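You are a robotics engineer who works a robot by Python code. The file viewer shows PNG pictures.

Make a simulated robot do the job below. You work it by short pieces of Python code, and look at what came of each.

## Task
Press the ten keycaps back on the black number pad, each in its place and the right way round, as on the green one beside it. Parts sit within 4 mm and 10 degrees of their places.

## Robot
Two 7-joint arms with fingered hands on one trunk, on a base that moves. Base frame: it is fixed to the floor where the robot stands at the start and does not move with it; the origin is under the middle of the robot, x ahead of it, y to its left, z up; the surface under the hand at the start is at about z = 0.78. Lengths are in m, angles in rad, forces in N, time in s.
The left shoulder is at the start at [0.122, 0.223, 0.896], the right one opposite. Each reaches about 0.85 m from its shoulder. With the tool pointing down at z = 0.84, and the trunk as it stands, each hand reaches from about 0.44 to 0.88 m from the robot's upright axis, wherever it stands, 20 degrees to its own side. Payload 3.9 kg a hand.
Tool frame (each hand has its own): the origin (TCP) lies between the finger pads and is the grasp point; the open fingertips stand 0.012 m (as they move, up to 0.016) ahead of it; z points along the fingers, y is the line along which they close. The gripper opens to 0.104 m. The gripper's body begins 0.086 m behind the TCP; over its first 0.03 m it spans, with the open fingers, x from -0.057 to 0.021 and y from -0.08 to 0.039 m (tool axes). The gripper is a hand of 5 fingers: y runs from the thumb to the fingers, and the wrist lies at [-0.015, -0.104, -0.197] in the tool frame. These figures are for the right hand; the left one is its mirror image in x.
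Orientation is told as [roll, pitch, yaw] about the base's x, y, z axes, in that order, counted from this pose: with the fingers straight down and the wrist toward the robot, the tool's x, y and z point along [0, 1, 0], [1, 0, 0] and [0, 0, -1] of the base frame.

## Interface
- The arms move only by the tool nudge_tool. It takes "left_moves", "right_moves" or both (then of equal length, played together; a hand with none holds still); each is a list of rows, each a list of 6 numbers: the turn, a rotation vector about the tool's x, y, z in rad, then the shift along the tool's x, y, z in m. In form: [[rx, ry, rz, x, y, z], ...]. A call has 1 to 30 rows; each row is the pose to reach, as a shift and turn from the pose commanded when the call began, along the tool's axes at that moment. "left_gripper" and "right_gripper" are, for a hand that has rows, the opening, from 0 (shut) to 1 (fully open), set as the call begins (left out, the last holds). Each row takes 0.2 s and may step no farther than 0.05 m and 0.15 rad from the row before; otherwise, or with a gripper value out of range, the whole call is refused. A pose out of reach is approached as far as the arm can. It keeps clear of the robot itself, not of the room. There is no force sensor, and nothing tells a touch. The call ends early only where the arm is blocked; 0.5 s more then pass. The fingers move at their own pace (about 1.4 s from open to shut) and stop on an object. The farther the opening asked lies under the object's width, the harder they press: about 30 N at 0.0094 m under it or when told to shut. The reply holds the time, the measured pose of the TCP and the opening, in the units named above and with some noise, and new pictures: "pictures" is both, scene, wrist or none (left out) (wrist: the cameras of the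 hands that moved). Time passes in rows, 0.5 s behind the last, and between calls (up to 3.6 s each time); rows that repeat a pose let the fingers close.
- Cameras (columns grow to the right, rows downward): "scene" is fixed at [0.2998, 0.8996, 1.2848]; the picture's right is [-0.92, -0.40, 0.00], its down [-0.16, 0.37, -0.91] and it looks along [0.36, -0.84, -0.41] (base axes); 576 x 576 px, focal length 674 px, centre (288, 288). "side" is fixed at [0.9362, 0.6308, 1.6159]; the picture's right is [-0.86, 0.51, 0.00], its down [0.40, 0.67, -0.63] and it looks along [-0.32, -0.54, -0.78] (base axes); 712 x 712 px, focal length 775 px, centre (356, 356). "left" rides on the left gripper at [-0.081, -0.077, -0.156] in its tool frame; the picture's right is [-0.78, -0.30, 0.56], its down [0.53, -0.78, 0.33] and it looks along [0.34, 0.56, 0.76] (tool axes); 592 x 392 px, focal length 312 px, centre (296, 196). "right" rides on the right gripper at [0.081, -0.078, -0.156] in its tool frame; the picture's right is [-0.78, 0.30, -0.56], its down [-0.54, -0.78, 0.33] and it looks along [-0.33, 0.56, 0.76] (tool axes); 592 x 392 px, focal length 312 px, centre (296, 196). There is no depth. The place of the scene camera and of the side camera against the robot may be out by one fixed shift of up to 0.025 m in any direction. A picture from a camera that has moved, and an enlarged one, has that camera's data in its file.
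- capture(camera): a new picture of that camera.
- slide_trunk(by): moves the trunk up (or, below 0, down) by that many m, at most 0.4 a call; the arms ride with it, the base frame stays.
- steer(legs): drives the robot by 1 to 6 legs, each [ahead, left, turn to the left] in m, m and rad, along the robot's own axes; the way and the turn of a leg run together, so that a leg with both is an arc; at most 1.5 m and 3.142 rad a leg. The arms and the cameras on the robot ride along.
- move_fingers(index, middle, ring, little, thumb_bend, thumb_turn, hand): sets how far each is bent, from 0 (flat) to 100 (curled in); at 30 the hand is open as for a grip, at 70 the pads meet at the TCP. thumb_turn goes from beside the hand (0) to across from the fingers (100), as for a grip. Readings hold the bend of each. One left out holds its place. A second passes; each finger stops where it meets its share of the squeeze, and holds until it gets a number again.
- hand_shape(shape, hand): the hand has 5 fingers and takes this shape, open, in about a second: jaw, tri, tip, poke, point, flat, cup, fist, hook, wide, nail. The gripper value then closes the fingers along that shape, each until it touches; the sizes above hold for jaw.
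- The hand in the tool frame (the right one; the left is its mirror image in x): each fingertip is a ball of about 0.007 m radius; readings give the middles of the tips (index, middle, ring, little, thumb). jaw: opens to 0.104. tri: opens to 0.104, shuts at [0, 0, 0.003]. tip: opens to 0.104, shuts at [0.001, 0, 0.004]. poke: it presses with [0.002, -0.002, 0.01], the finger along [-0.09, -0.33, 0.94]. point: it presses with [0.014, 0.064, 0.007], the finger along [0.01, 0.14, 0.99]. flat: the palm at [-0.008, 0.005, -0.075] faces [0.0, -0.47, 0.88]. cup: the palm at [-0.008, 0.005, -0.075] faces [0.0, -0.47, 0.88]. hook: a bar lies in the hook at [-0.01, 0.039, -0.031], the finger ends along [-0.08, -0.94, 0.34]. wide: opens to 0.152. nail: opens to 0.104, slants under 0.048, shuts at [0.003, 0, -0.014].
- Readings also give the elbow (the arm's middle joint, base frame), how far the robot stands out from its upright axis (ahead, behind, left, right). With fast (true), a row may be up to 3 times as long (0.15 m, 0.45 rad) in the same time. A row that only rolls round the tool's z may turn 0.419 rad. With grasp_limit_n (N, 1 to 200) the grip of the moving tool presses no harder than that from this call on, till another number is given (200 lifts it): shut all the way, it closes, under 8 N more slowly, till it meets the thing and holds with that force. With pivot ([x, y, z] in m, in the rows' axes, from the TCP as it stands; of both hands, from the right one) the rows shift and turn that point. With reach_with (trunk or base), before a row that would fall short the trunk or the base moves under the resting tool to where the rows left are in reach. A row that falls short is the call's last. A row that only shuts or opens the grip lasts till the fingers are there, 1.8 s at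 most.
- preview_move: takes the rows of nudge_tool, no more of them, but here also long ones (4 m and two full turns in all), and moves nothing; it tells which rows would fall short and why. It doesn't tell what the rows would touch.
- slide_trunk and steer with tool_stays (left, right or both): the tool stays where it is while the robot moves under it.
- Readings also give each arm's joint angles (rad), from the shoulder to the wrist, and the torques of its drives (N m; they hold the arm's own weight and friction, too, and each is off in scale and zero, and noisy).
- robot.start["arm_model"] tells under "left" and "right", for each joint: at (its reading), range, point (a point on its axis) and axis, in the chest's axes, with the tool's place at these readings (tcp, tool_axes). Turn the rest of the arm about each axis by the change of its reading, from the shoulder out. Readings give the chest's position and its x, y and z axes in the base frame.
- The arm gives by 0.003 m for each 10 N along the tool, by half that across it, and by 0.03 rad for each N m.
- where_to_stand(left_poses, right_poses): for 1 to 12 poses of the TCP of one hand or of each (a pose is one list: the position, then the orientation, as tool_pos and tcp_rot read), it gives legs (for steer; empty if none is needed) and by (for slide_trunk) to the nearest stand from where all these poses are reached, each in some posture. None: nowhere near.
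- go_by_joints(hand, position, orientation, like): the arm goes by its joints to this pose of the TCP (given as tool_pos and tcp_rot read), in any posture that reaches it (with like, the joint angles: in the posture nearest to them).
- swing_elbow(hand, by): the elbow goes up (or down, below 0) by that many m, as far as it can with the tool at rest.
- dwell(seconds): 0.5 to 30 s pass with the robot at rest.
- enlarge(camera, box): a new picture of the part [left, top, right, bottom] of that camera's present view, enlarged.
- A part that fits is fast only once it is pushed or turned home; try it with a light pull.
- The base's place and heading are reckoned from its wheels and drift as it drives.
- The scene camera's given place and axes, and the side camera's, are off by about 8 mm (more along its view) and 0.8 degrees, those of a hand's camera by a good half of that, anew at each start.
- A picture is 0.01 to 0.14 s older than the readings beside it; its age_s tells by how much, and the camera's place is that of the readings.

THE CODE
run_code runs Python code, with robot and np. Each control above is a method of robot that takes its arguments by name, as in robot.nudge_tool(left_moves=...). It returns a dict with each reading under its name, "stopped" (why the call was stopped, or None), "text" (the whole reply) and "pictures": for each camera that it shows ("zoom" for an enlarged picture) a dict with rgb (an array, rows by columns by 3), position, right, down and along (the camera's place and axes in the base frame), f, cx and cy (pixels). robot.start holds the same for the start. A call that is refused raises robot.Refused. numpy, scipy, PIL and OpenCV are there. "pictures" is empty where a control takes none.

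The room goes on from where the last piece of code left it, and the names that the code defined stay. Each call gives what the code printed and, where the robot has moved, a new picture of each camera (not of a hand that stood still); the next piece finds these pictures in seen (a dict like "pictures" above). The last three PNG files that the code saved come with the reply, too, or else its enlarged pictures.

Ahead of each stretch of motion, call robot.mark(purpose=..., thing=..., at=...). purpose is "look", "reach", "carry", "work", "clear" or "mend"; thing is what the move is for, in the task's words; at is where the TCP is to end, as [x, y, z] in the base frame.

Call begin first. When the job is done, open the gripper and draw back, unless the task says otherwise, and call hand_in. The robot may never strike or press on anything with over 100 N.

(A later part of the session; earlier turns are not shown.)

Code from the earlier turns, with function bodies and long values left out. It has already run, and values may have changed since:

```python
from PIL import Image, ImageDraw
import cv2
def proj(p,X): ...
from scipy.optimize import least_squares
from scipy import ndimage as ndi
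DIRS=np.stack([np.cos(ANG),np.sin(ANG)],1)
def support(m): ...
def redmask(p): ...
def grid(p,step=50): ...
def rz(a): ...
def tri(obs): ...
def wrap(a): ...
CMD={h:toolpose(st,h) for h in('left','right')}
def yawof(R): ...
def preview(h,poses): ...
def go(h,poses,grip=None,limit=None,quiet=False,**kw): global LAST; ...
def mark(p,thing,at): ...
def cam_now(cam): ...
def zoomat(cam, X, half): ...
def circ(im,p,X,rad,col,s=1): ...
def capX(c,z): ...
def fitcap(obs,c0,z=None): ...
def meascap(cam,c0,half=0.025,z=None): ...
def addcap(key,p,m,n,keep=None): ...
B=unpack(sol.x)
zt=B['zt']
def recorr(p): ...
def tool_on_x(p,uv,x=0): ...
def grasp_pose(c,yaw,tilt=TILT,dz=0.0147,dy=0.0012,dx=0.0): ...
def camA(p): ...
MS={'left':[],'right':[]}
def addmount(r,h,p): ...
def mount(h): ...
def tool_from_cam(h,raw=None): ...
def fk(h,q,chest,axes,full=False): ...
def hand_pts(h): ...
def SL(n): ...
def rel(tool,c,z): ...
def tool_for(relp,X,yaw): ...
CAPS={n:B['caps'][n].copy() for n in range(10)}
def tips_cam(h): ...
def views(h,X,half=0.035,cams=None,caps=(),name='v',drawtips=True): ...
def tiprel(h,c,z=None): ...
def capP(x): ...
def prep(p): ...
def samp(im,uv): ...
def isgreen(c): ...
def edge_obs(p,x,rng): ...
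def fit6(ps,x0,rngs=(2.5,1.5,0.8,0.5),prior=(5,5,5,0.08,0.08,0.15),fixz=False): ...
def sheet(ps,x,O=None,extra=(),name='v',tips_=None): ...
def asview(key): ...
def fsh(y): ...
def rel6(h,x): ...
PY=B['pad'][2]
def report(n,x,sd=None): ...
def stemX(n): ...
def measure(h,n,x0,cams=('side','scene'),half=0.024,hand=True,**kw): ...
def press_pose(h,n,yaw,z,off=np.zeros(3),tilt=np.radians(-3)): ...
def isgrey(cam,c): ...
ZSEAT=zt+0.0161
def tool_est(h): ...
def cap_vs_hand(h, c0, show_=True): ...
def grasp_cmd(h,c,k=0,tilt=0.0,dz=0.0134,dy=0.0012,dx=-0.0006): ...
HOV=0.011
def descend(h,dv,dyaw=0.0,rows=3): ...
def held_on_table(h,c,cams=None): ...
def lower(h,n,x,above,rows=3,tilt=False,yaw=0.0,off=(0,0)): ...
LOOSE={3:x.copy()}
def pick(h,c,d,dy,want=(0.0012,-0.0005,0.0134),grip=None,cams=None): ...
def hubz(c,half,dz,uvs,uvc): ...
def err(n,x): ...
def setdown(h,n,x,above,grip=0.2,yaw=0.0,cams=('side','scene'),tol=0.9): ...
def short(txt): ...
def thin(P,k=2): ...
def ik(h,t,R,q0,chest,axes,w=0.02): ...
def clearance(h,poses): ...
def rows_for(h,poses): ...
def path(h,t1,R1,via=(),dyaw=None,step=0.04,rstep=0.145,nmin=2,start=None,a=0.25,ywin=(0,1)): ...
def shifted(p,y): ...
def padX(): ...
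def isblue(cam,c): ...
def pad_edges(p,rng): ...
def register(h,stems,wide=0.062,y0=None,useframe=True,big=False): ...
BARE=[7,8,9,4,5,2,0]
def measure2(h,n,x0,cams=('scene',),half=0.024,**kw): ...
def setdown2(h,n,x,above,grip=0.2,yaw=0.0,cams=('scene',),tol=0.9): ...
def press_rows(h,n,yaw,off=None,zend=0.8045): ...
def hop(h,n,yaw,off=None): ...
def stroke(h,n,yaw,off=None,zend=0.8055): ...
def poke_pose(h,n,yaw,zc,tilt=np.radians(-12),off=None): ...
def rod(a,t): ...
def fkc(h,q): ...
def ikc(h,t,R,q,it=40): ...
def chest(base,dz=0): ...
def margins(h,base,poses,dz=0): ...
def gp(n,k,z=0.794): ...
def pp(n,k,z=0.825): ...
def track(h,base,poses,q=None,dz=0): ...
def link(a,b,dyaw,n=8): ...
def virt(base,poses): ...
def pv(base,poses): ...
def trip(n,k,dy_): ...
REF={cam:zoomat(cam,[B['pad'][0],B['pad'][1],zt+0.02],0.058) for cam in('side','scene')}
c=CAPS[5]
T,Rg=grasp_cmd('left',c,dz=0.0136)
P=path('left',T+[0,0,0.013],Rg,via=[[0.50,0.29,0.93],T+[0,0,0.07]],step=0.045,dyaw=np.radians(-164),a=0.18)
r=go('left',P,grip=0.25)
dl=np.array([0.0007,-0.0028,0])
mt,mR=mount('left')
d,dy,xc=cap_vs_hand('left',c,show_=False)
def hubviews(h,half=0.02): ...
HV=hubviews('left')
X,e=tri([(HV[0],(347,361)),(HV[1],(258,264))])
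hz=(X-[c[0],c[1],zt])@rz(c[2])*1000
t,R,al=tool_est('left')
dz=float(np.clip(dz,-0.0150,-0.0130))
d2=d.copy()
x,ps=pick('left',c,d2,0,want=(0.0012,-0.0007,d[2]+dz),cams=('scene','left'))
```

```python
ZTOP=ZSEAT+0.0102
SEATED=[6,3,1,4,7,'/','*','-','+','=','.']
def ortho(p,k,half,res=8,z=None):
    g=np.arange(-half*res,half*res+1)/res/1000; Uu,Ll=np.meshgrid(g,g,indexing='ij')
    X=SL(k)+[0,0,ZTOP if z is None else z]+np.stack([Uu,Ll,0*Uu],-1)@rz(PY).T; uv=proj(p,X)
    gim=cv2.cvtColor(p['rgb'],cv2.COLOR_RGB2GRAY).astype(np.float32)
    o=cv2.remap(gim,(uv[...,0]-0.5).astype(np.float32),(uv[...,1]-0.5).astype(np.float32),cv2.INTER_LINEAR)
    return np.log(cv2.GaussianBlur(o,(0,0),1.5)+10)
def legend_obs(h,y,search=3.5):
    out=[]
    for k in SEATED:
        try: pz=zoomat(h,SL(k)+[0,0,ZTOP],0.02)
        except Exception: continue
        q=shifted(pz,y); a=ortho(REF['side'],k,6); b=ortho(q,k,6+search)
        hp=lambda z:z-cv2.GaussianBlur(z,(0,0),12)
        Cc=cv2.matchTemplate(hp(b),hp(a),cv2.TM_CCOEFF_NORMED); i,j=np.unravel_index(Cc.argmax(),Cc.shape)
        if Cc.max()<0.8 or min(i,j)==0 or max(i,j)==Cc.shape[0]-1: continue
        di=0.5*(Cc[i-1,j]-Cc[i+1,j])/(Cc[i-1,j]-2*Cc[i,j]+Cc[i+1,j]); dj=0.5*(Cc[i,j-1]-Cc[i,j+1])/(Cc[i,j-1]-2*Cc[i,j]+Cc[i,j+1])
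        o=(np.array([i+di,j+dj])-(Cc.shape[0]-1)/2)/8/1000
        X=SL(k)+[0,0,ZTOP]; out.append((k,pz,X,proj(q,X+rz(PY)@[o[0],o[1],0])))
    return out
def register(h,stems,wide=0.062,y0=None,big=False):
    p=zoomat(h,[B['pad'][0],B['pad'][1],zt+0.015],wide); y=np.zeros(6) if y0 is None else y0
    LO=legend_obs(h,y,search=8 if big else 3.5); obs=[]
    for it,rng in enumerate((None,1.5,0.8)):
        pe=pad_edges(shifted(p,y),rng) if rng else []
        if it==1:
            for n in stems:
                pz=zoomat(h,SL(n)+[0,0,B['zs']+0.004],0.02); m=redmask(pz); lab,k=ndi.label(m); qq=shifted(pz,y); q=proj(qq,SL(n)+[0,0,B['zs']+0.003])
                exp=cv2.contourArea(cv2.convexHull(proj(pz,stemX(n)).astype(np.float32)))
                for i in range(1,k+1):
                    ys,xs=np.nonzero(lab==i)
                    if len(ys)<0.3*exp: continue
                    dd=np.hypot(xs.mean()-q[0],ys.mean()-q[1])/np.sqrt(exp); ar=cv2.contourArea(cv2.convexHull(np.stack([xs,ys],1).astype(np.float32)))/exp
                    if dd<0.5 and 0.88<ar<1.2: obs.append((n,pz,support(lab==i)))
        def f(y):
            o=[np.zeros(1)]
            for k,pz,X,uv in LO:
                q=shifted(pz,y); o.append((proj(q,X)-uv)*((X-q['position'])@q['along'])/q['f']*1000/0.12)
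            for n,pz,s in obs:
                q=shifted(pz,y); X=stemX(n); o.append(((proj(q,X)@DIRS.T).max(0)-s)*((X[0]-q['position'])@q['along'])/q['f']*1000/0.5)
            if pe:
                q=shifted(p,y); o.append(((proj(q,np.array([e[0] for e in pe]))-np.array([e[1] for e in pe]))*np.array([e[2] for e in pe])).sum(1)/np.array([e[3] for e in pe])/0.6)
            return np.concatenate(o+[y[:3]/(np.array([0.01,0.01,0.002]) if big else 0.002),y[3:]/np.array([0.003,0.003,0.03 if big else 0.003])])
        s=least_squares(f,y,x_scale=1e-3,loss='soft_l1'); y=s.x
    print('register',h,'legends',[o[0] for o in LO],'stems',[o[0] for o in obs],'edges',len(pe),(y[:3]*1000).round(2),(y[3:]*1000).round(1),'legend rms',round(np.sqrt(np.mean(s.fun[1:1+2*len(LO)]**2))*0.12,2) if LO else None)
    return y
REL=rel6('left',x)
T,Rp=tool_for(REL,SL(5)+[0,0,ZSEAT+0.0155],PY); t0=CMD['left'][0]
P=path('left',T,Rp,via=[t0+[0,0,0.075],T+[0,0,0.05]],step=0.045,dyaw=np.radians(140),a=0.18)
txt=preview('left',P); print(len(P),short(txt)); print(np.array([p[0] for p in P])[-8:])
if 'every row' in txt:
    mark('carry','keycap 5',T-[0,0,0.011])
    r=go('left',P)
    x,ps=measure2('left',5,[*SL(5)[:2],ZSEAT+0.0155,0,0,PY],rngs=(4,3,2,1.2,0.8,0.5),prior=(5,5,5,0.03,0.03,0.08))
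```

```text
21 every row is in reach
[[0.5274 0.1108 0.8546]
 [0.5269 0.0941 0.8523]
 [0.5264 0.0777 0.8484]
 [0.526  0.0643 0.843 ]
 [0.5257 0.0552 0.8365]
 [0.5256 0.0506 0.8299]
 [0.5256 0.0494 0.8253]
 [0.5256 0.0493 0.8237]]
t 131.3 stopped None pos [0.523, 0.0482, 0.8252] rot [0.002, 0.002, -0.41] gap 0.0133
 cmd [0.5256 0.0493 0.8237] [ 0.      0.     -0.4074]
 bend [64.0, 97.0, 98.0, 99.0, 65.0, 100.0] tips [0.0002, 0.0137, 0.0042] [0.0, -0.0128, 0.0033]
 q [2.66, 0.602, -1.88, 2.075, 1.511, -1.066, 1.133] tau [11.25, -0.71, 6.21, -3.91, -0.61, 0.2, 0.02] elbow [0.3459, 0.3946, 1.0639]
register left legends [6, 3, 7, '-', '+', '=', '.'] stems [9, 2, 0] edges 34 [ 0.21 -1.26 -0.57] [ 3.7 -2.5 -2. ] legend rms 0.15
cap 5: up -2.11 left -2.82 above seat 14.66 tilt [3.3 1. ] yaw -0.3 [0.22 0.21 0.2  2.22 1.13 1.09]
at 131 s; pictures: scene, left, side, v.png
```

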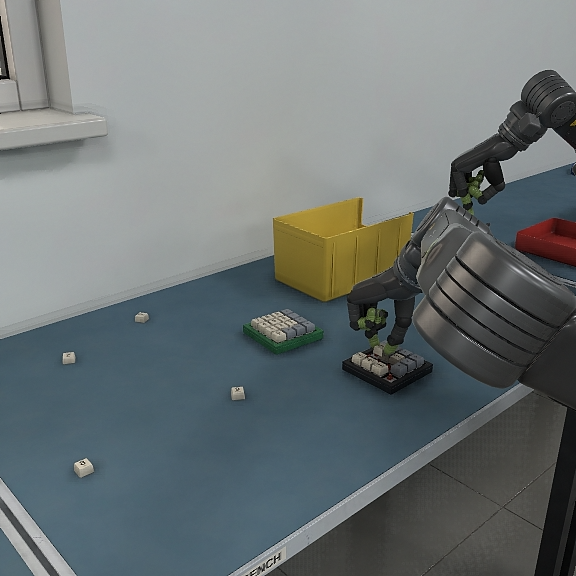

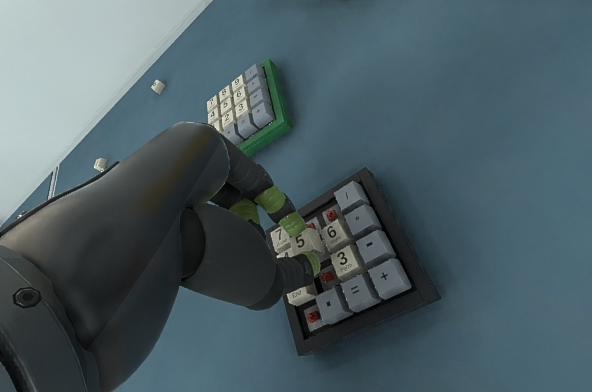

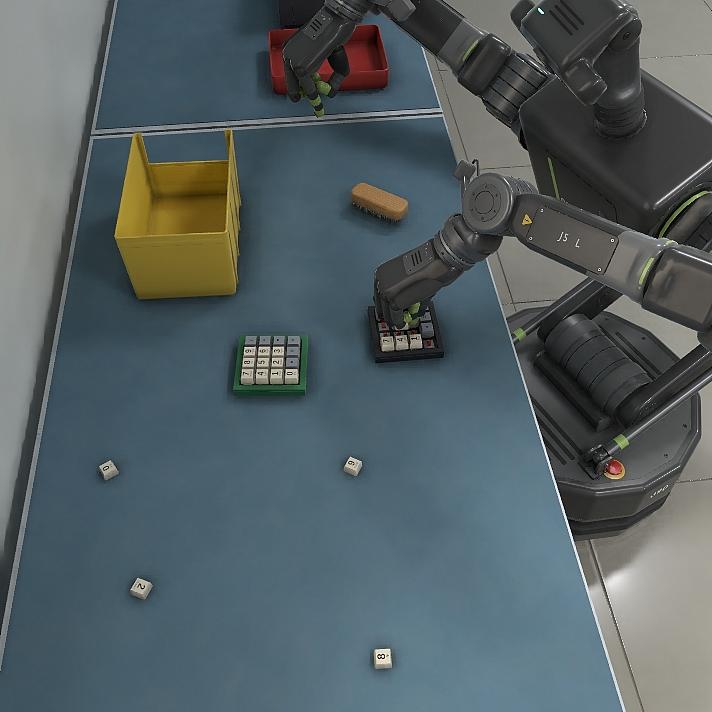

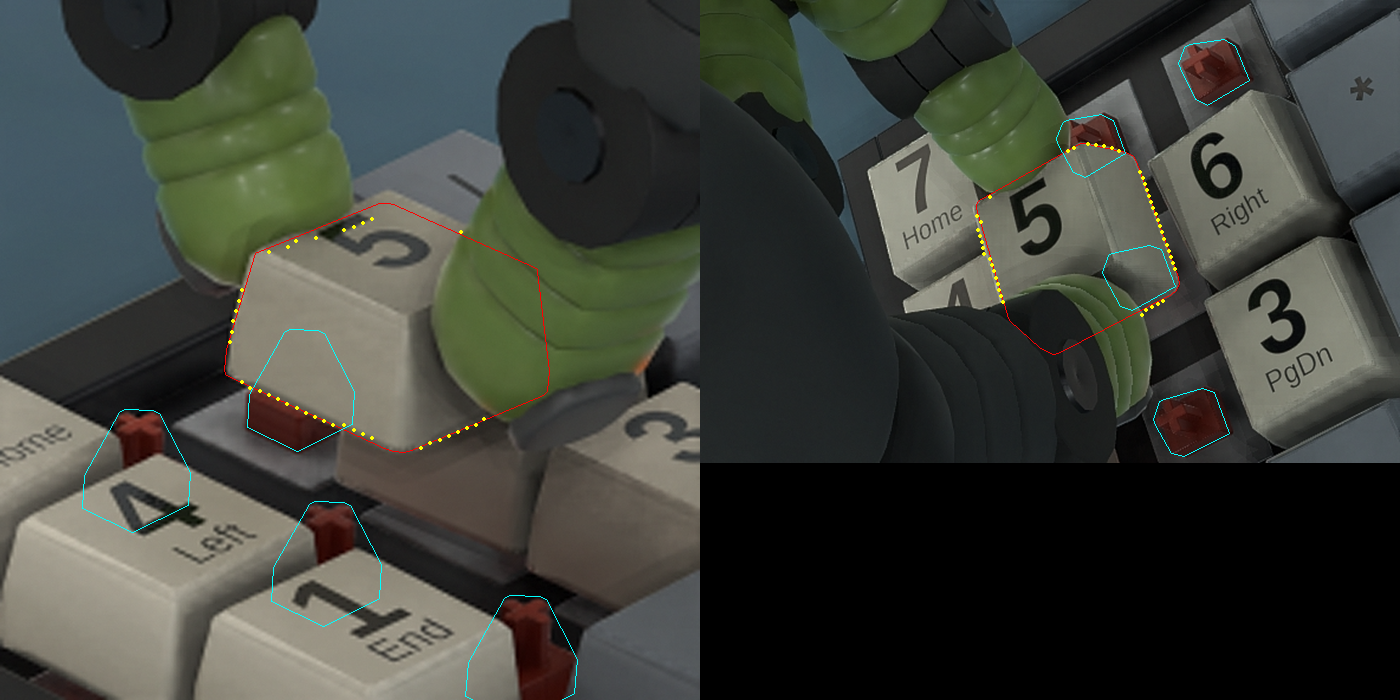

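```python
def inliers(ps,x):
    R,t=capP(x); tot=0
    for p in ps:
        for M,q,nr,ppm,w in edge_obs(p,x,0.6):
            tot+=w*np.exp(-0.5*(((proj(p,R@M+t)-q)@nr)/ppm/0.2)**2)
    return tot
def fitbest(ps,x0,prior=(5,5,5,0.03,0.03,0.08),spread=0.001):
    best=None; rs=np.random.RandomState(0)
    for k in range(9):
        y=np.array(x0,float); y[3:5]=0
        if k: y[:3]+=spread*np.array([[0,0,1],[0,0,-1],[1,0,.5],[-1,0,.5],[0,1,.5],[0,-1,.5],[0,0,2],[0,1,-1]][k-1])
        x,sd,O=fit6(ps,y,rngs=(1.3,0.8,0.5),prior=prior); s=inliers(ps,x)
        if best is None or s>best[0]: best=(s,x,sd,O)
    return best[1:]
def measure2(h,n,x0,cams=('scene',),half=0.024,rngs=None,prior=(5,5,5,0.03,0.03,0.08),big=False):
    X=np.array(x0[:3])+[0,0,0.003]
    y=register(h,[k for k in BARE if k!=n],big=big)
    ps=[zoomat(cam,X,half) for cam in cams]+[shifted(zoomat(h,X,half*1.1),y)]
    x=x0
    if rngs and rngs[0]>2: x,sd,O=fit6(ps,x0,rngs=rngs,prior=prior)
    x,sd,O=fitbest(ps,x,prior); report(n,x,sd)
    sheet(ps,x,O,extra=[stemX(n)]); return x,ps
x,ps=measure2('left',5,x)
```

```text
register left legends [6, 3, 7, '-', '+', '=', '.'] stems [9, 2, 0] edges 34 [ 0.22 -1.32 -0.55] [ 4.  -2.4 -2. ] legend rms 0.15
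cap 5: up -2.04 left -3.32 above seat 15.09 tilt [-1.4 -0.7] yaw -0.9 [0.19 0.13 0.11 1.12 1.2  1.11]
at 131 s; pictures: v.png
```

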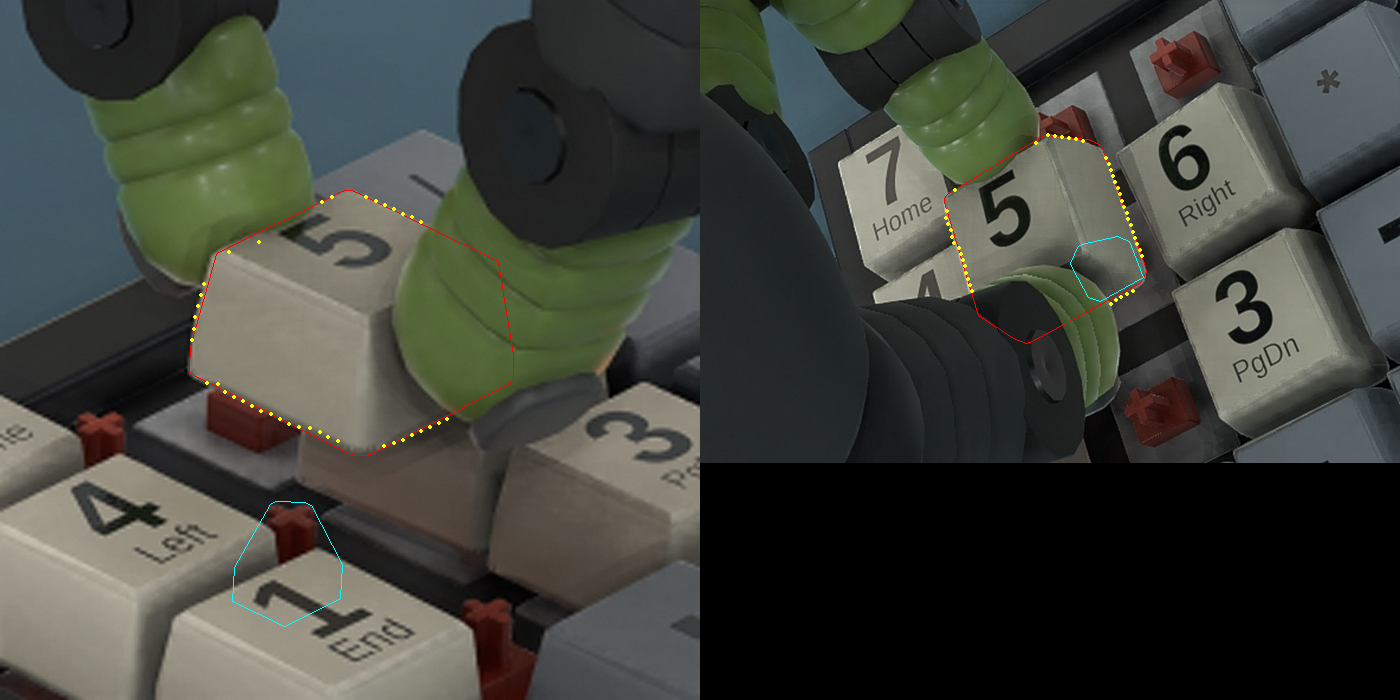

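```python
def setdown2(h,n,x,above,grip=0.2,yaw=0.0,cams=('scene',),tol=0.8,rows=4):
    go(h,lower(h,n,x,above,rows=rows,yaw=yaw),quiet=True)
    x,ps=measure2(h,n,[*SL(n)[:2],ZSEAT+above,0,0,PY+yaw],cams=cams); Image.open('v.png').save('a1.png')
    e=err(n,x)
    if np.hypot(*e[:2])<tol and abs(np.degrees(wrap(x[5]-PY)))<4 and abs(e[2]-above*1000)<1.6:
        go(h,[CMD[h]],grip=grip,quiet=True)
        x,ps=measure2(h,n,[*SL(n)[:2],ZSEAT+0.0012,0,0,PY],cams=cams); LOOSE[n]=x.copy(); BARE.remove(n)
    else: print('not released')
    return x,ps
x,ps=setdown2('left',5,x,0.0045,yaw=np.radians(0.7))
```

```text
register left legends [6, 3, '-', '+', '=', '.'] stems [9, 2, 0] edges 33 [ 0.08 -0.74 -0.35] [ 5.6 -4.7 -1.3] legend rms 0.15
cap 5: up -0.47 left -0.66 above seat 5.16 tilt [-4.  -1.3] yaw -1.5 [0.19 0.19 0.13 1.84 1.49 1.58]
not released
at 133 s; pictures: scene, left, side, v.png, a1.png
```

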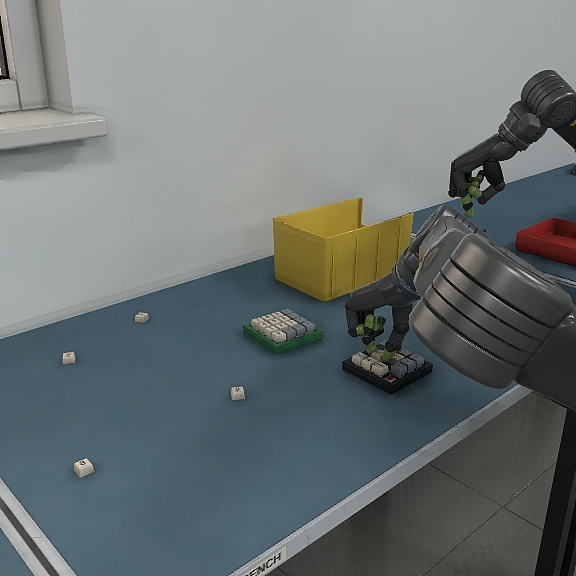

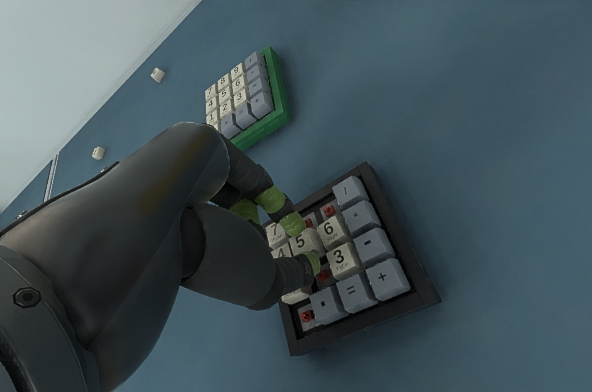

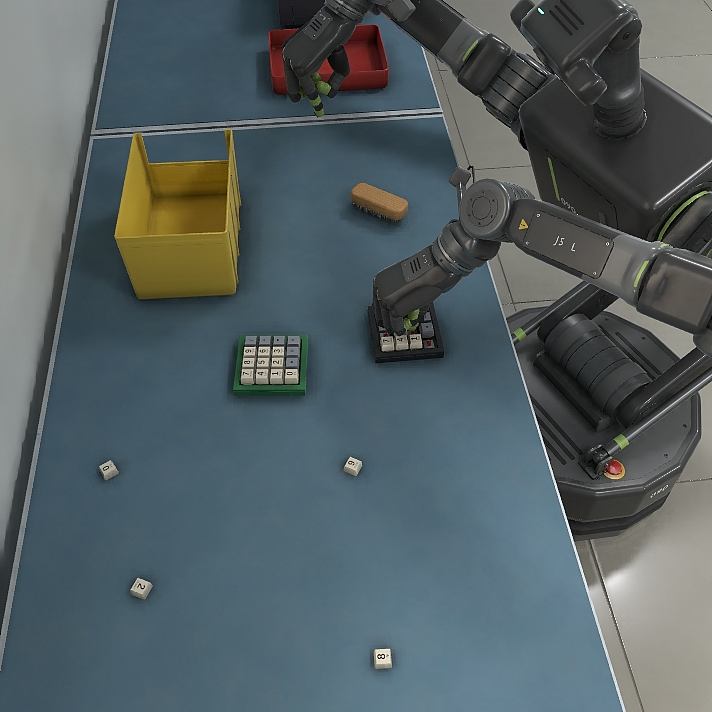

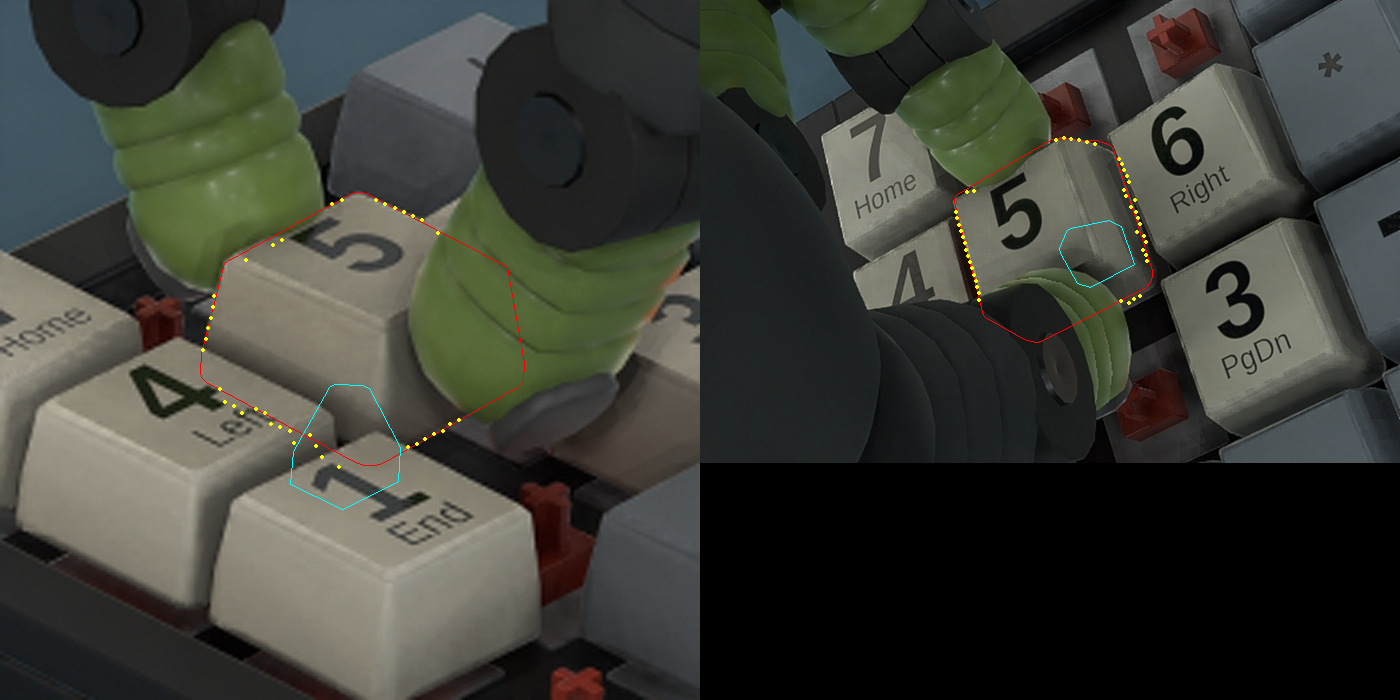

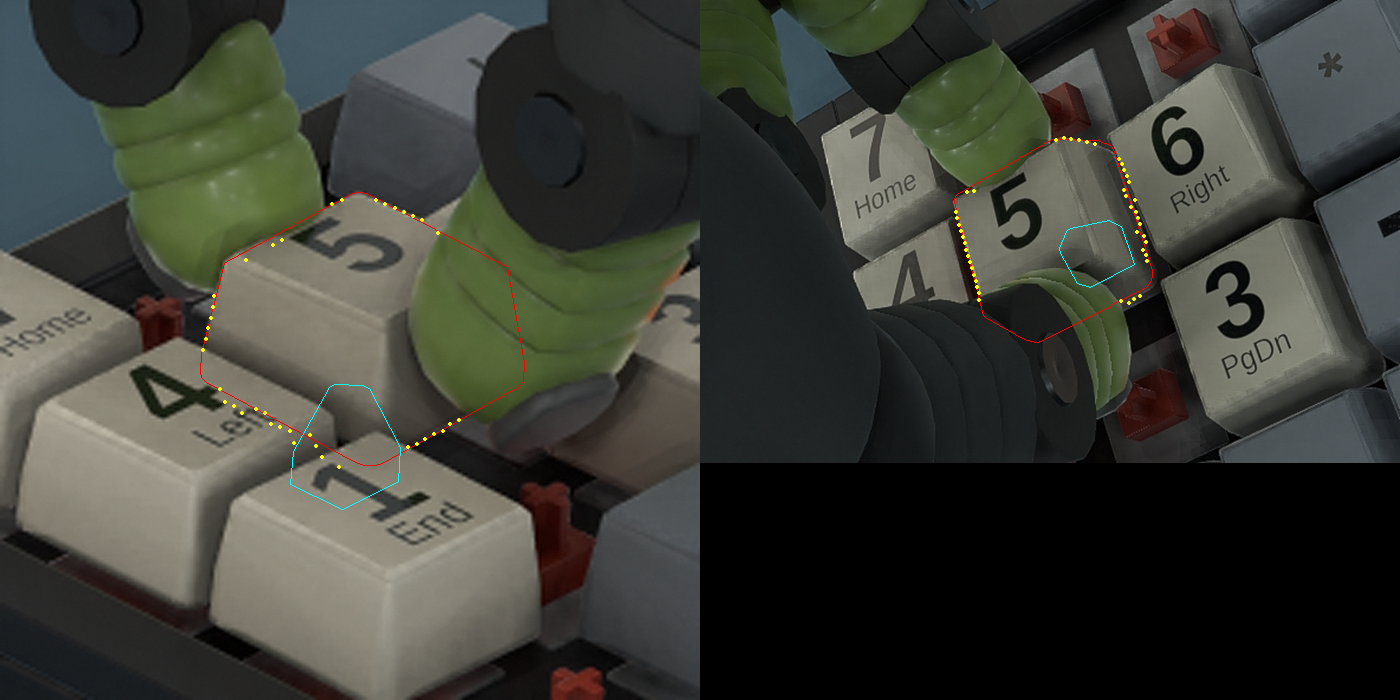

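```python
import inspect
h='left';n=5
x,ps=measure2(h,n,[*SL(n)[:2],ZSEAT+0.005,0,0,PY],cams=('scene','side'))
```

```text
register left legends [6, 3, '-', '+', '=', '.'] stems [9, 2, 0] edges 33 [ 0.11 -0.77 -0.35] [ 5.8 -4.5 -1.3] legend rms 0.14
cap 5: up -0.94 left -0.51 above seat 5.61 tilt [ 0.7 -0.5] yaw 2.1 [0.22 0.13 0.11 1.22 2.   0.93]
at 133 s; pictures: v.png
```

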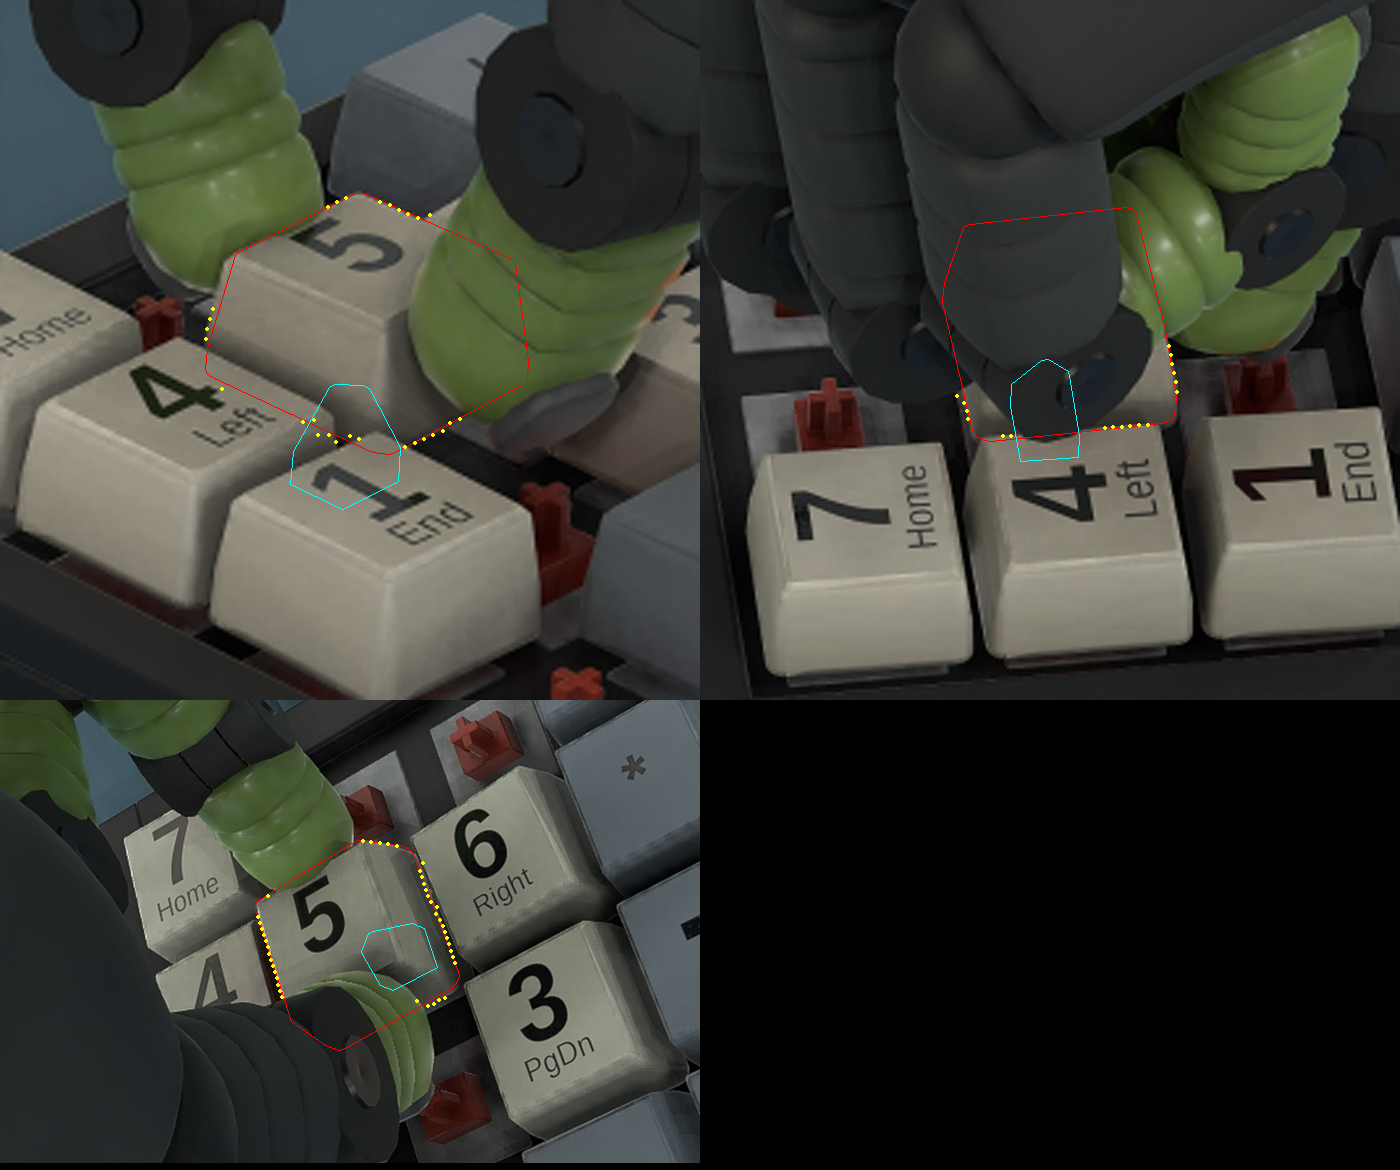

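```python
h='left';n=5
xx=np.r_[SL(n)+[0,0,ZSEAT]+rz(PY)@np.array([-0.0007,-0.0005,0.0054]),0,0,PY]
P=lower(h,n,xx,0.0043,rows=2)
mark('carry','keycap 5',P[-1][0])
go(h,P,quiet=True)
mark('clear','keycap 5',P[-1][0])
go(h,[CMD[h]],grip=0.2,quiet=True)
x,ps=measure2(h,n,[*SL(n)[:2],ZSEAT+0.0012,0,0,PY],cams=('scene',))
```

```text
register left legends [6, 3, '-', '+', '=', '.'] stems [9, 0] edges 31 [ 0.26 -1.19 -0.11] [ 1.7 -2.5 -1.8] legend rms 0.12
cap 5: up -0.86 left -0.95 above seat 2.40 tilt [2.4 0.9] yaw 0.9 [0.14 0.14 0.1  1.05 1.17 0.87]
at 135 s; pictures: scene, left, side, v.png
```

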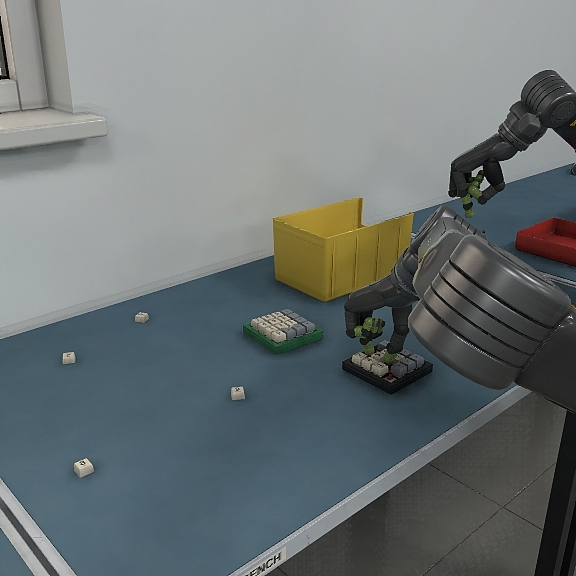

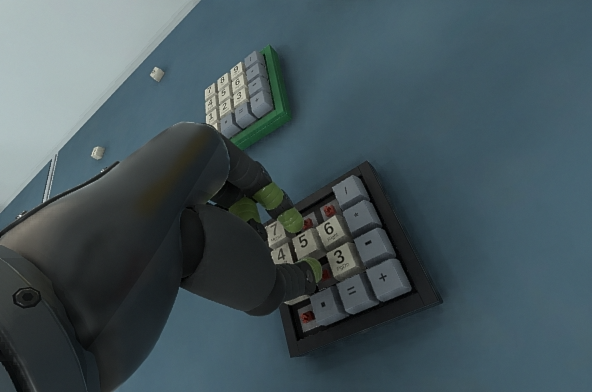

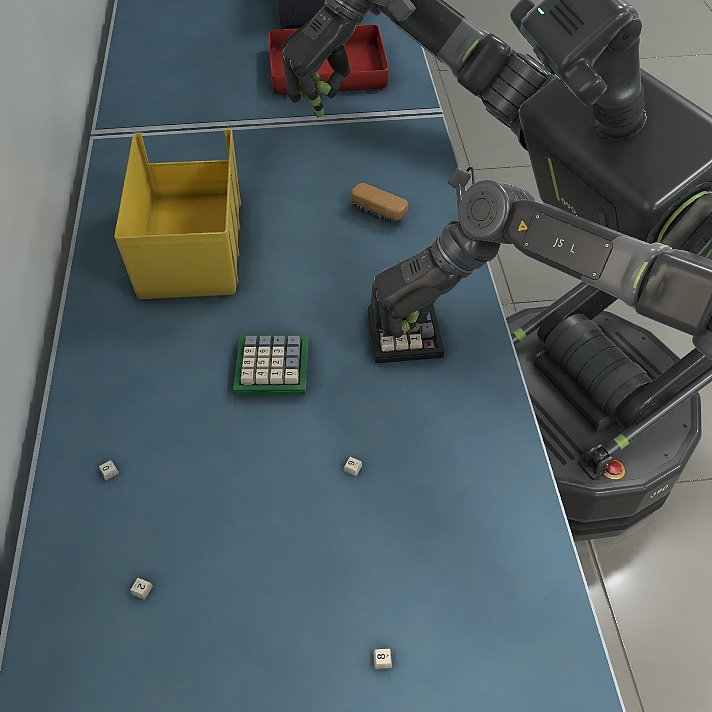

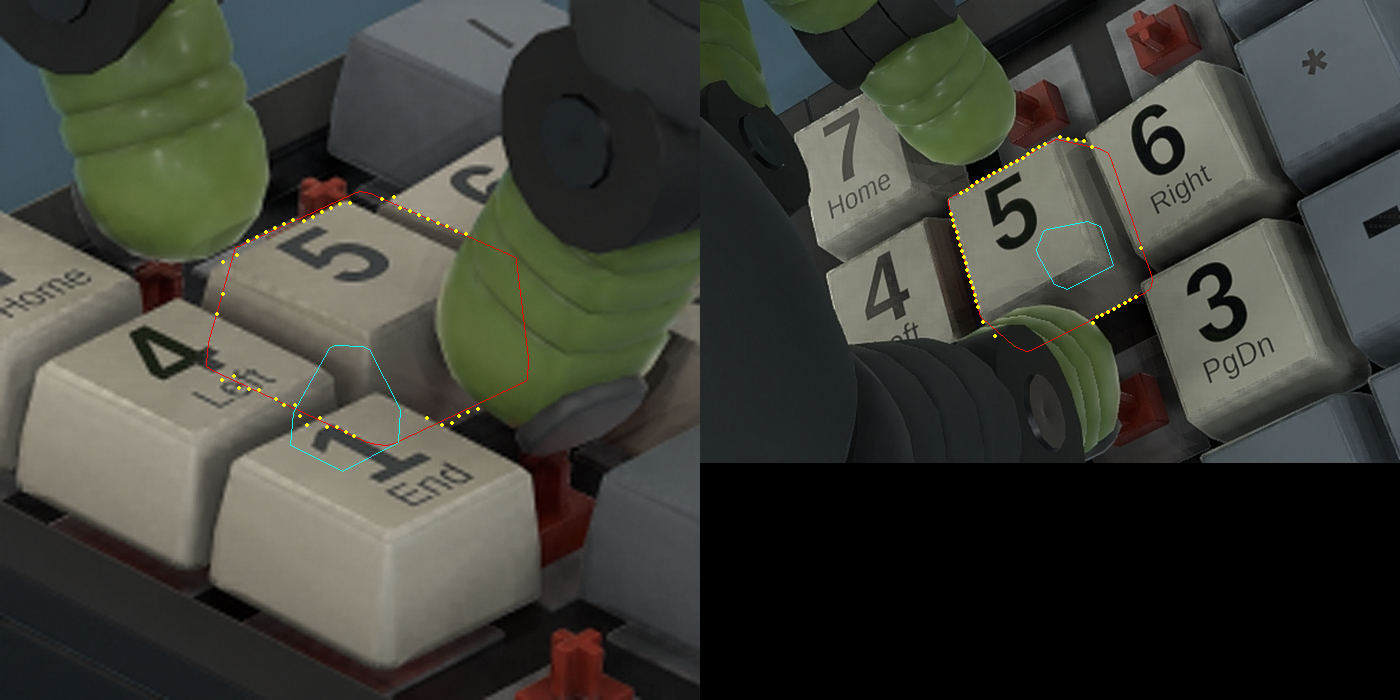

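```python
LOOSE[5]=x.copy(); BARE.remove(5)
h='left';n=9
c,e,p,m=meascap('side',CAPS[9]); print(c,e,CAPS[9],HOV)
T,Rg=grasp_cmd(h,CAPS[9],k=0,dz=0.0136,dy=-0.001)
t0=CMD[h][0]
P=path(h,T+[0,0,HOV],Rg,via=[t0+[0,0,0.05],T+[0,0,0.065]],step=0.04,a=0.2,ywin=(0.2,1))
for t,R in P: print(t.round(4),round(np.degrees(yawof(R)),1))
print(short(preview(h,P+[(T,Rg)])),clearance(h,P))
```

```text
[ 0.6858  0.1913 -0.9839] 0.13079332321572862 [ 0.6858  0.1913 -0.995 ] 0.011
[0.5309 0.0528 0.8196] -21.7
[0.5441 0.0648 0.8346] -21.8
[0.5691 0.0873 0.8441] -24.8
[0.5955 0.111  0.8473] -30.8
[0.6219 0.1349 0.8462] -36.9
[0.648  0.1584 0.8408] -43.0
[0.6724 0.1804 0.8288] -49.2
[0.6846 0.1914 0.8123] -54.9
[0.6857 0.1924 0.8046] -57.0
every row is in reach {'bin': np.float64(0.189), 'brush': np.float64(0.211)}
at 135 s; pictures: scene, side, 788_zoom.png
```

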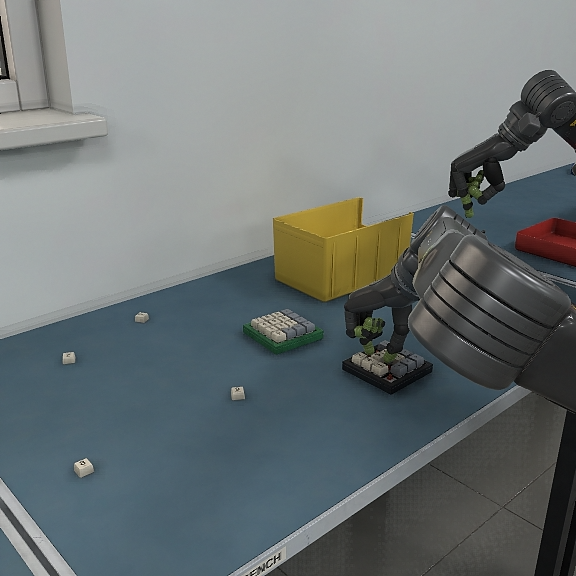

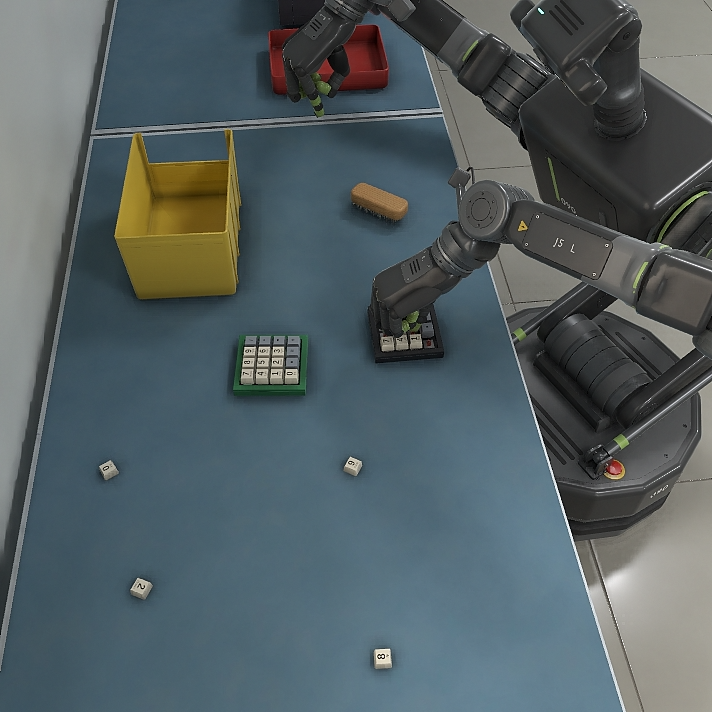

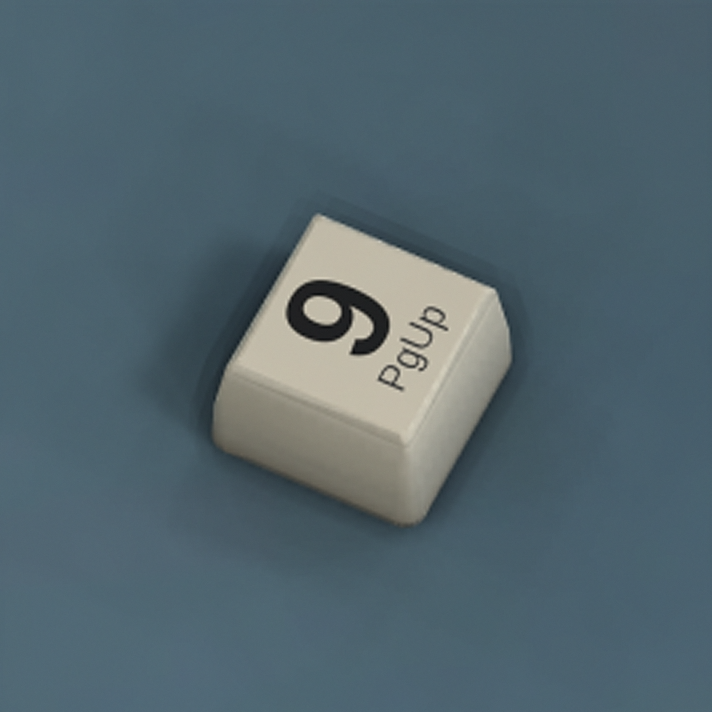

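```python
P=path(h,T+[0,0,HOV],Rg,via=[t0+[0,0,0.035],t0+[0,0,0.05],T+[0,0,0.065],T+[0,0,0.045]],step=0.04,a=0.2,ywin=(0.2,0.95))
print(np.array([t for t,R in P]).round(4))
mark('reach','keycap 9',T)
go(h,P,grip=0.25,quiet=True)
x5,ps=measure(h,5,[*SL(5)[:2],ZSEAT+0.0012,0,0,PY],half=0.04,hand=False); Image.open('v.png').save('a1.png')
d,dy,xc=cap_vs_hand(h,CAPS[9])
```

```text
[[0.5297 0.0518 0.8203]
 [0.5398 0.0609 0.84  ]
 [0.5664 0.0849 0.8495]
 [0.5943 0.11   0.8518]
 [0.6223 0.1353 0.8505]
 [0.6501 0.1603 0.8456]
 [0.676  0.1836 0.8334]
 [0.6855 0.1923 0.813 ]
 [0.6857 0.1924 0.8046]]
cap 5: up 1.12 left 3.98 above seat 6.61 tilt [-8.1 -1.4] yaw 2.0 [3.81 5.88 7.21 9.99 2.96 1.83]
TCP from cap (along, left, up) mm [-0.79 -0.27 25.53] cap yaw - tool yaw 0.3 z ests [25.9 26.1 24.6] cap [ 0.6845  0.1927 -0.9884] 67
at 137 s; pictures: scene, left, side, a1.png, v.png
```

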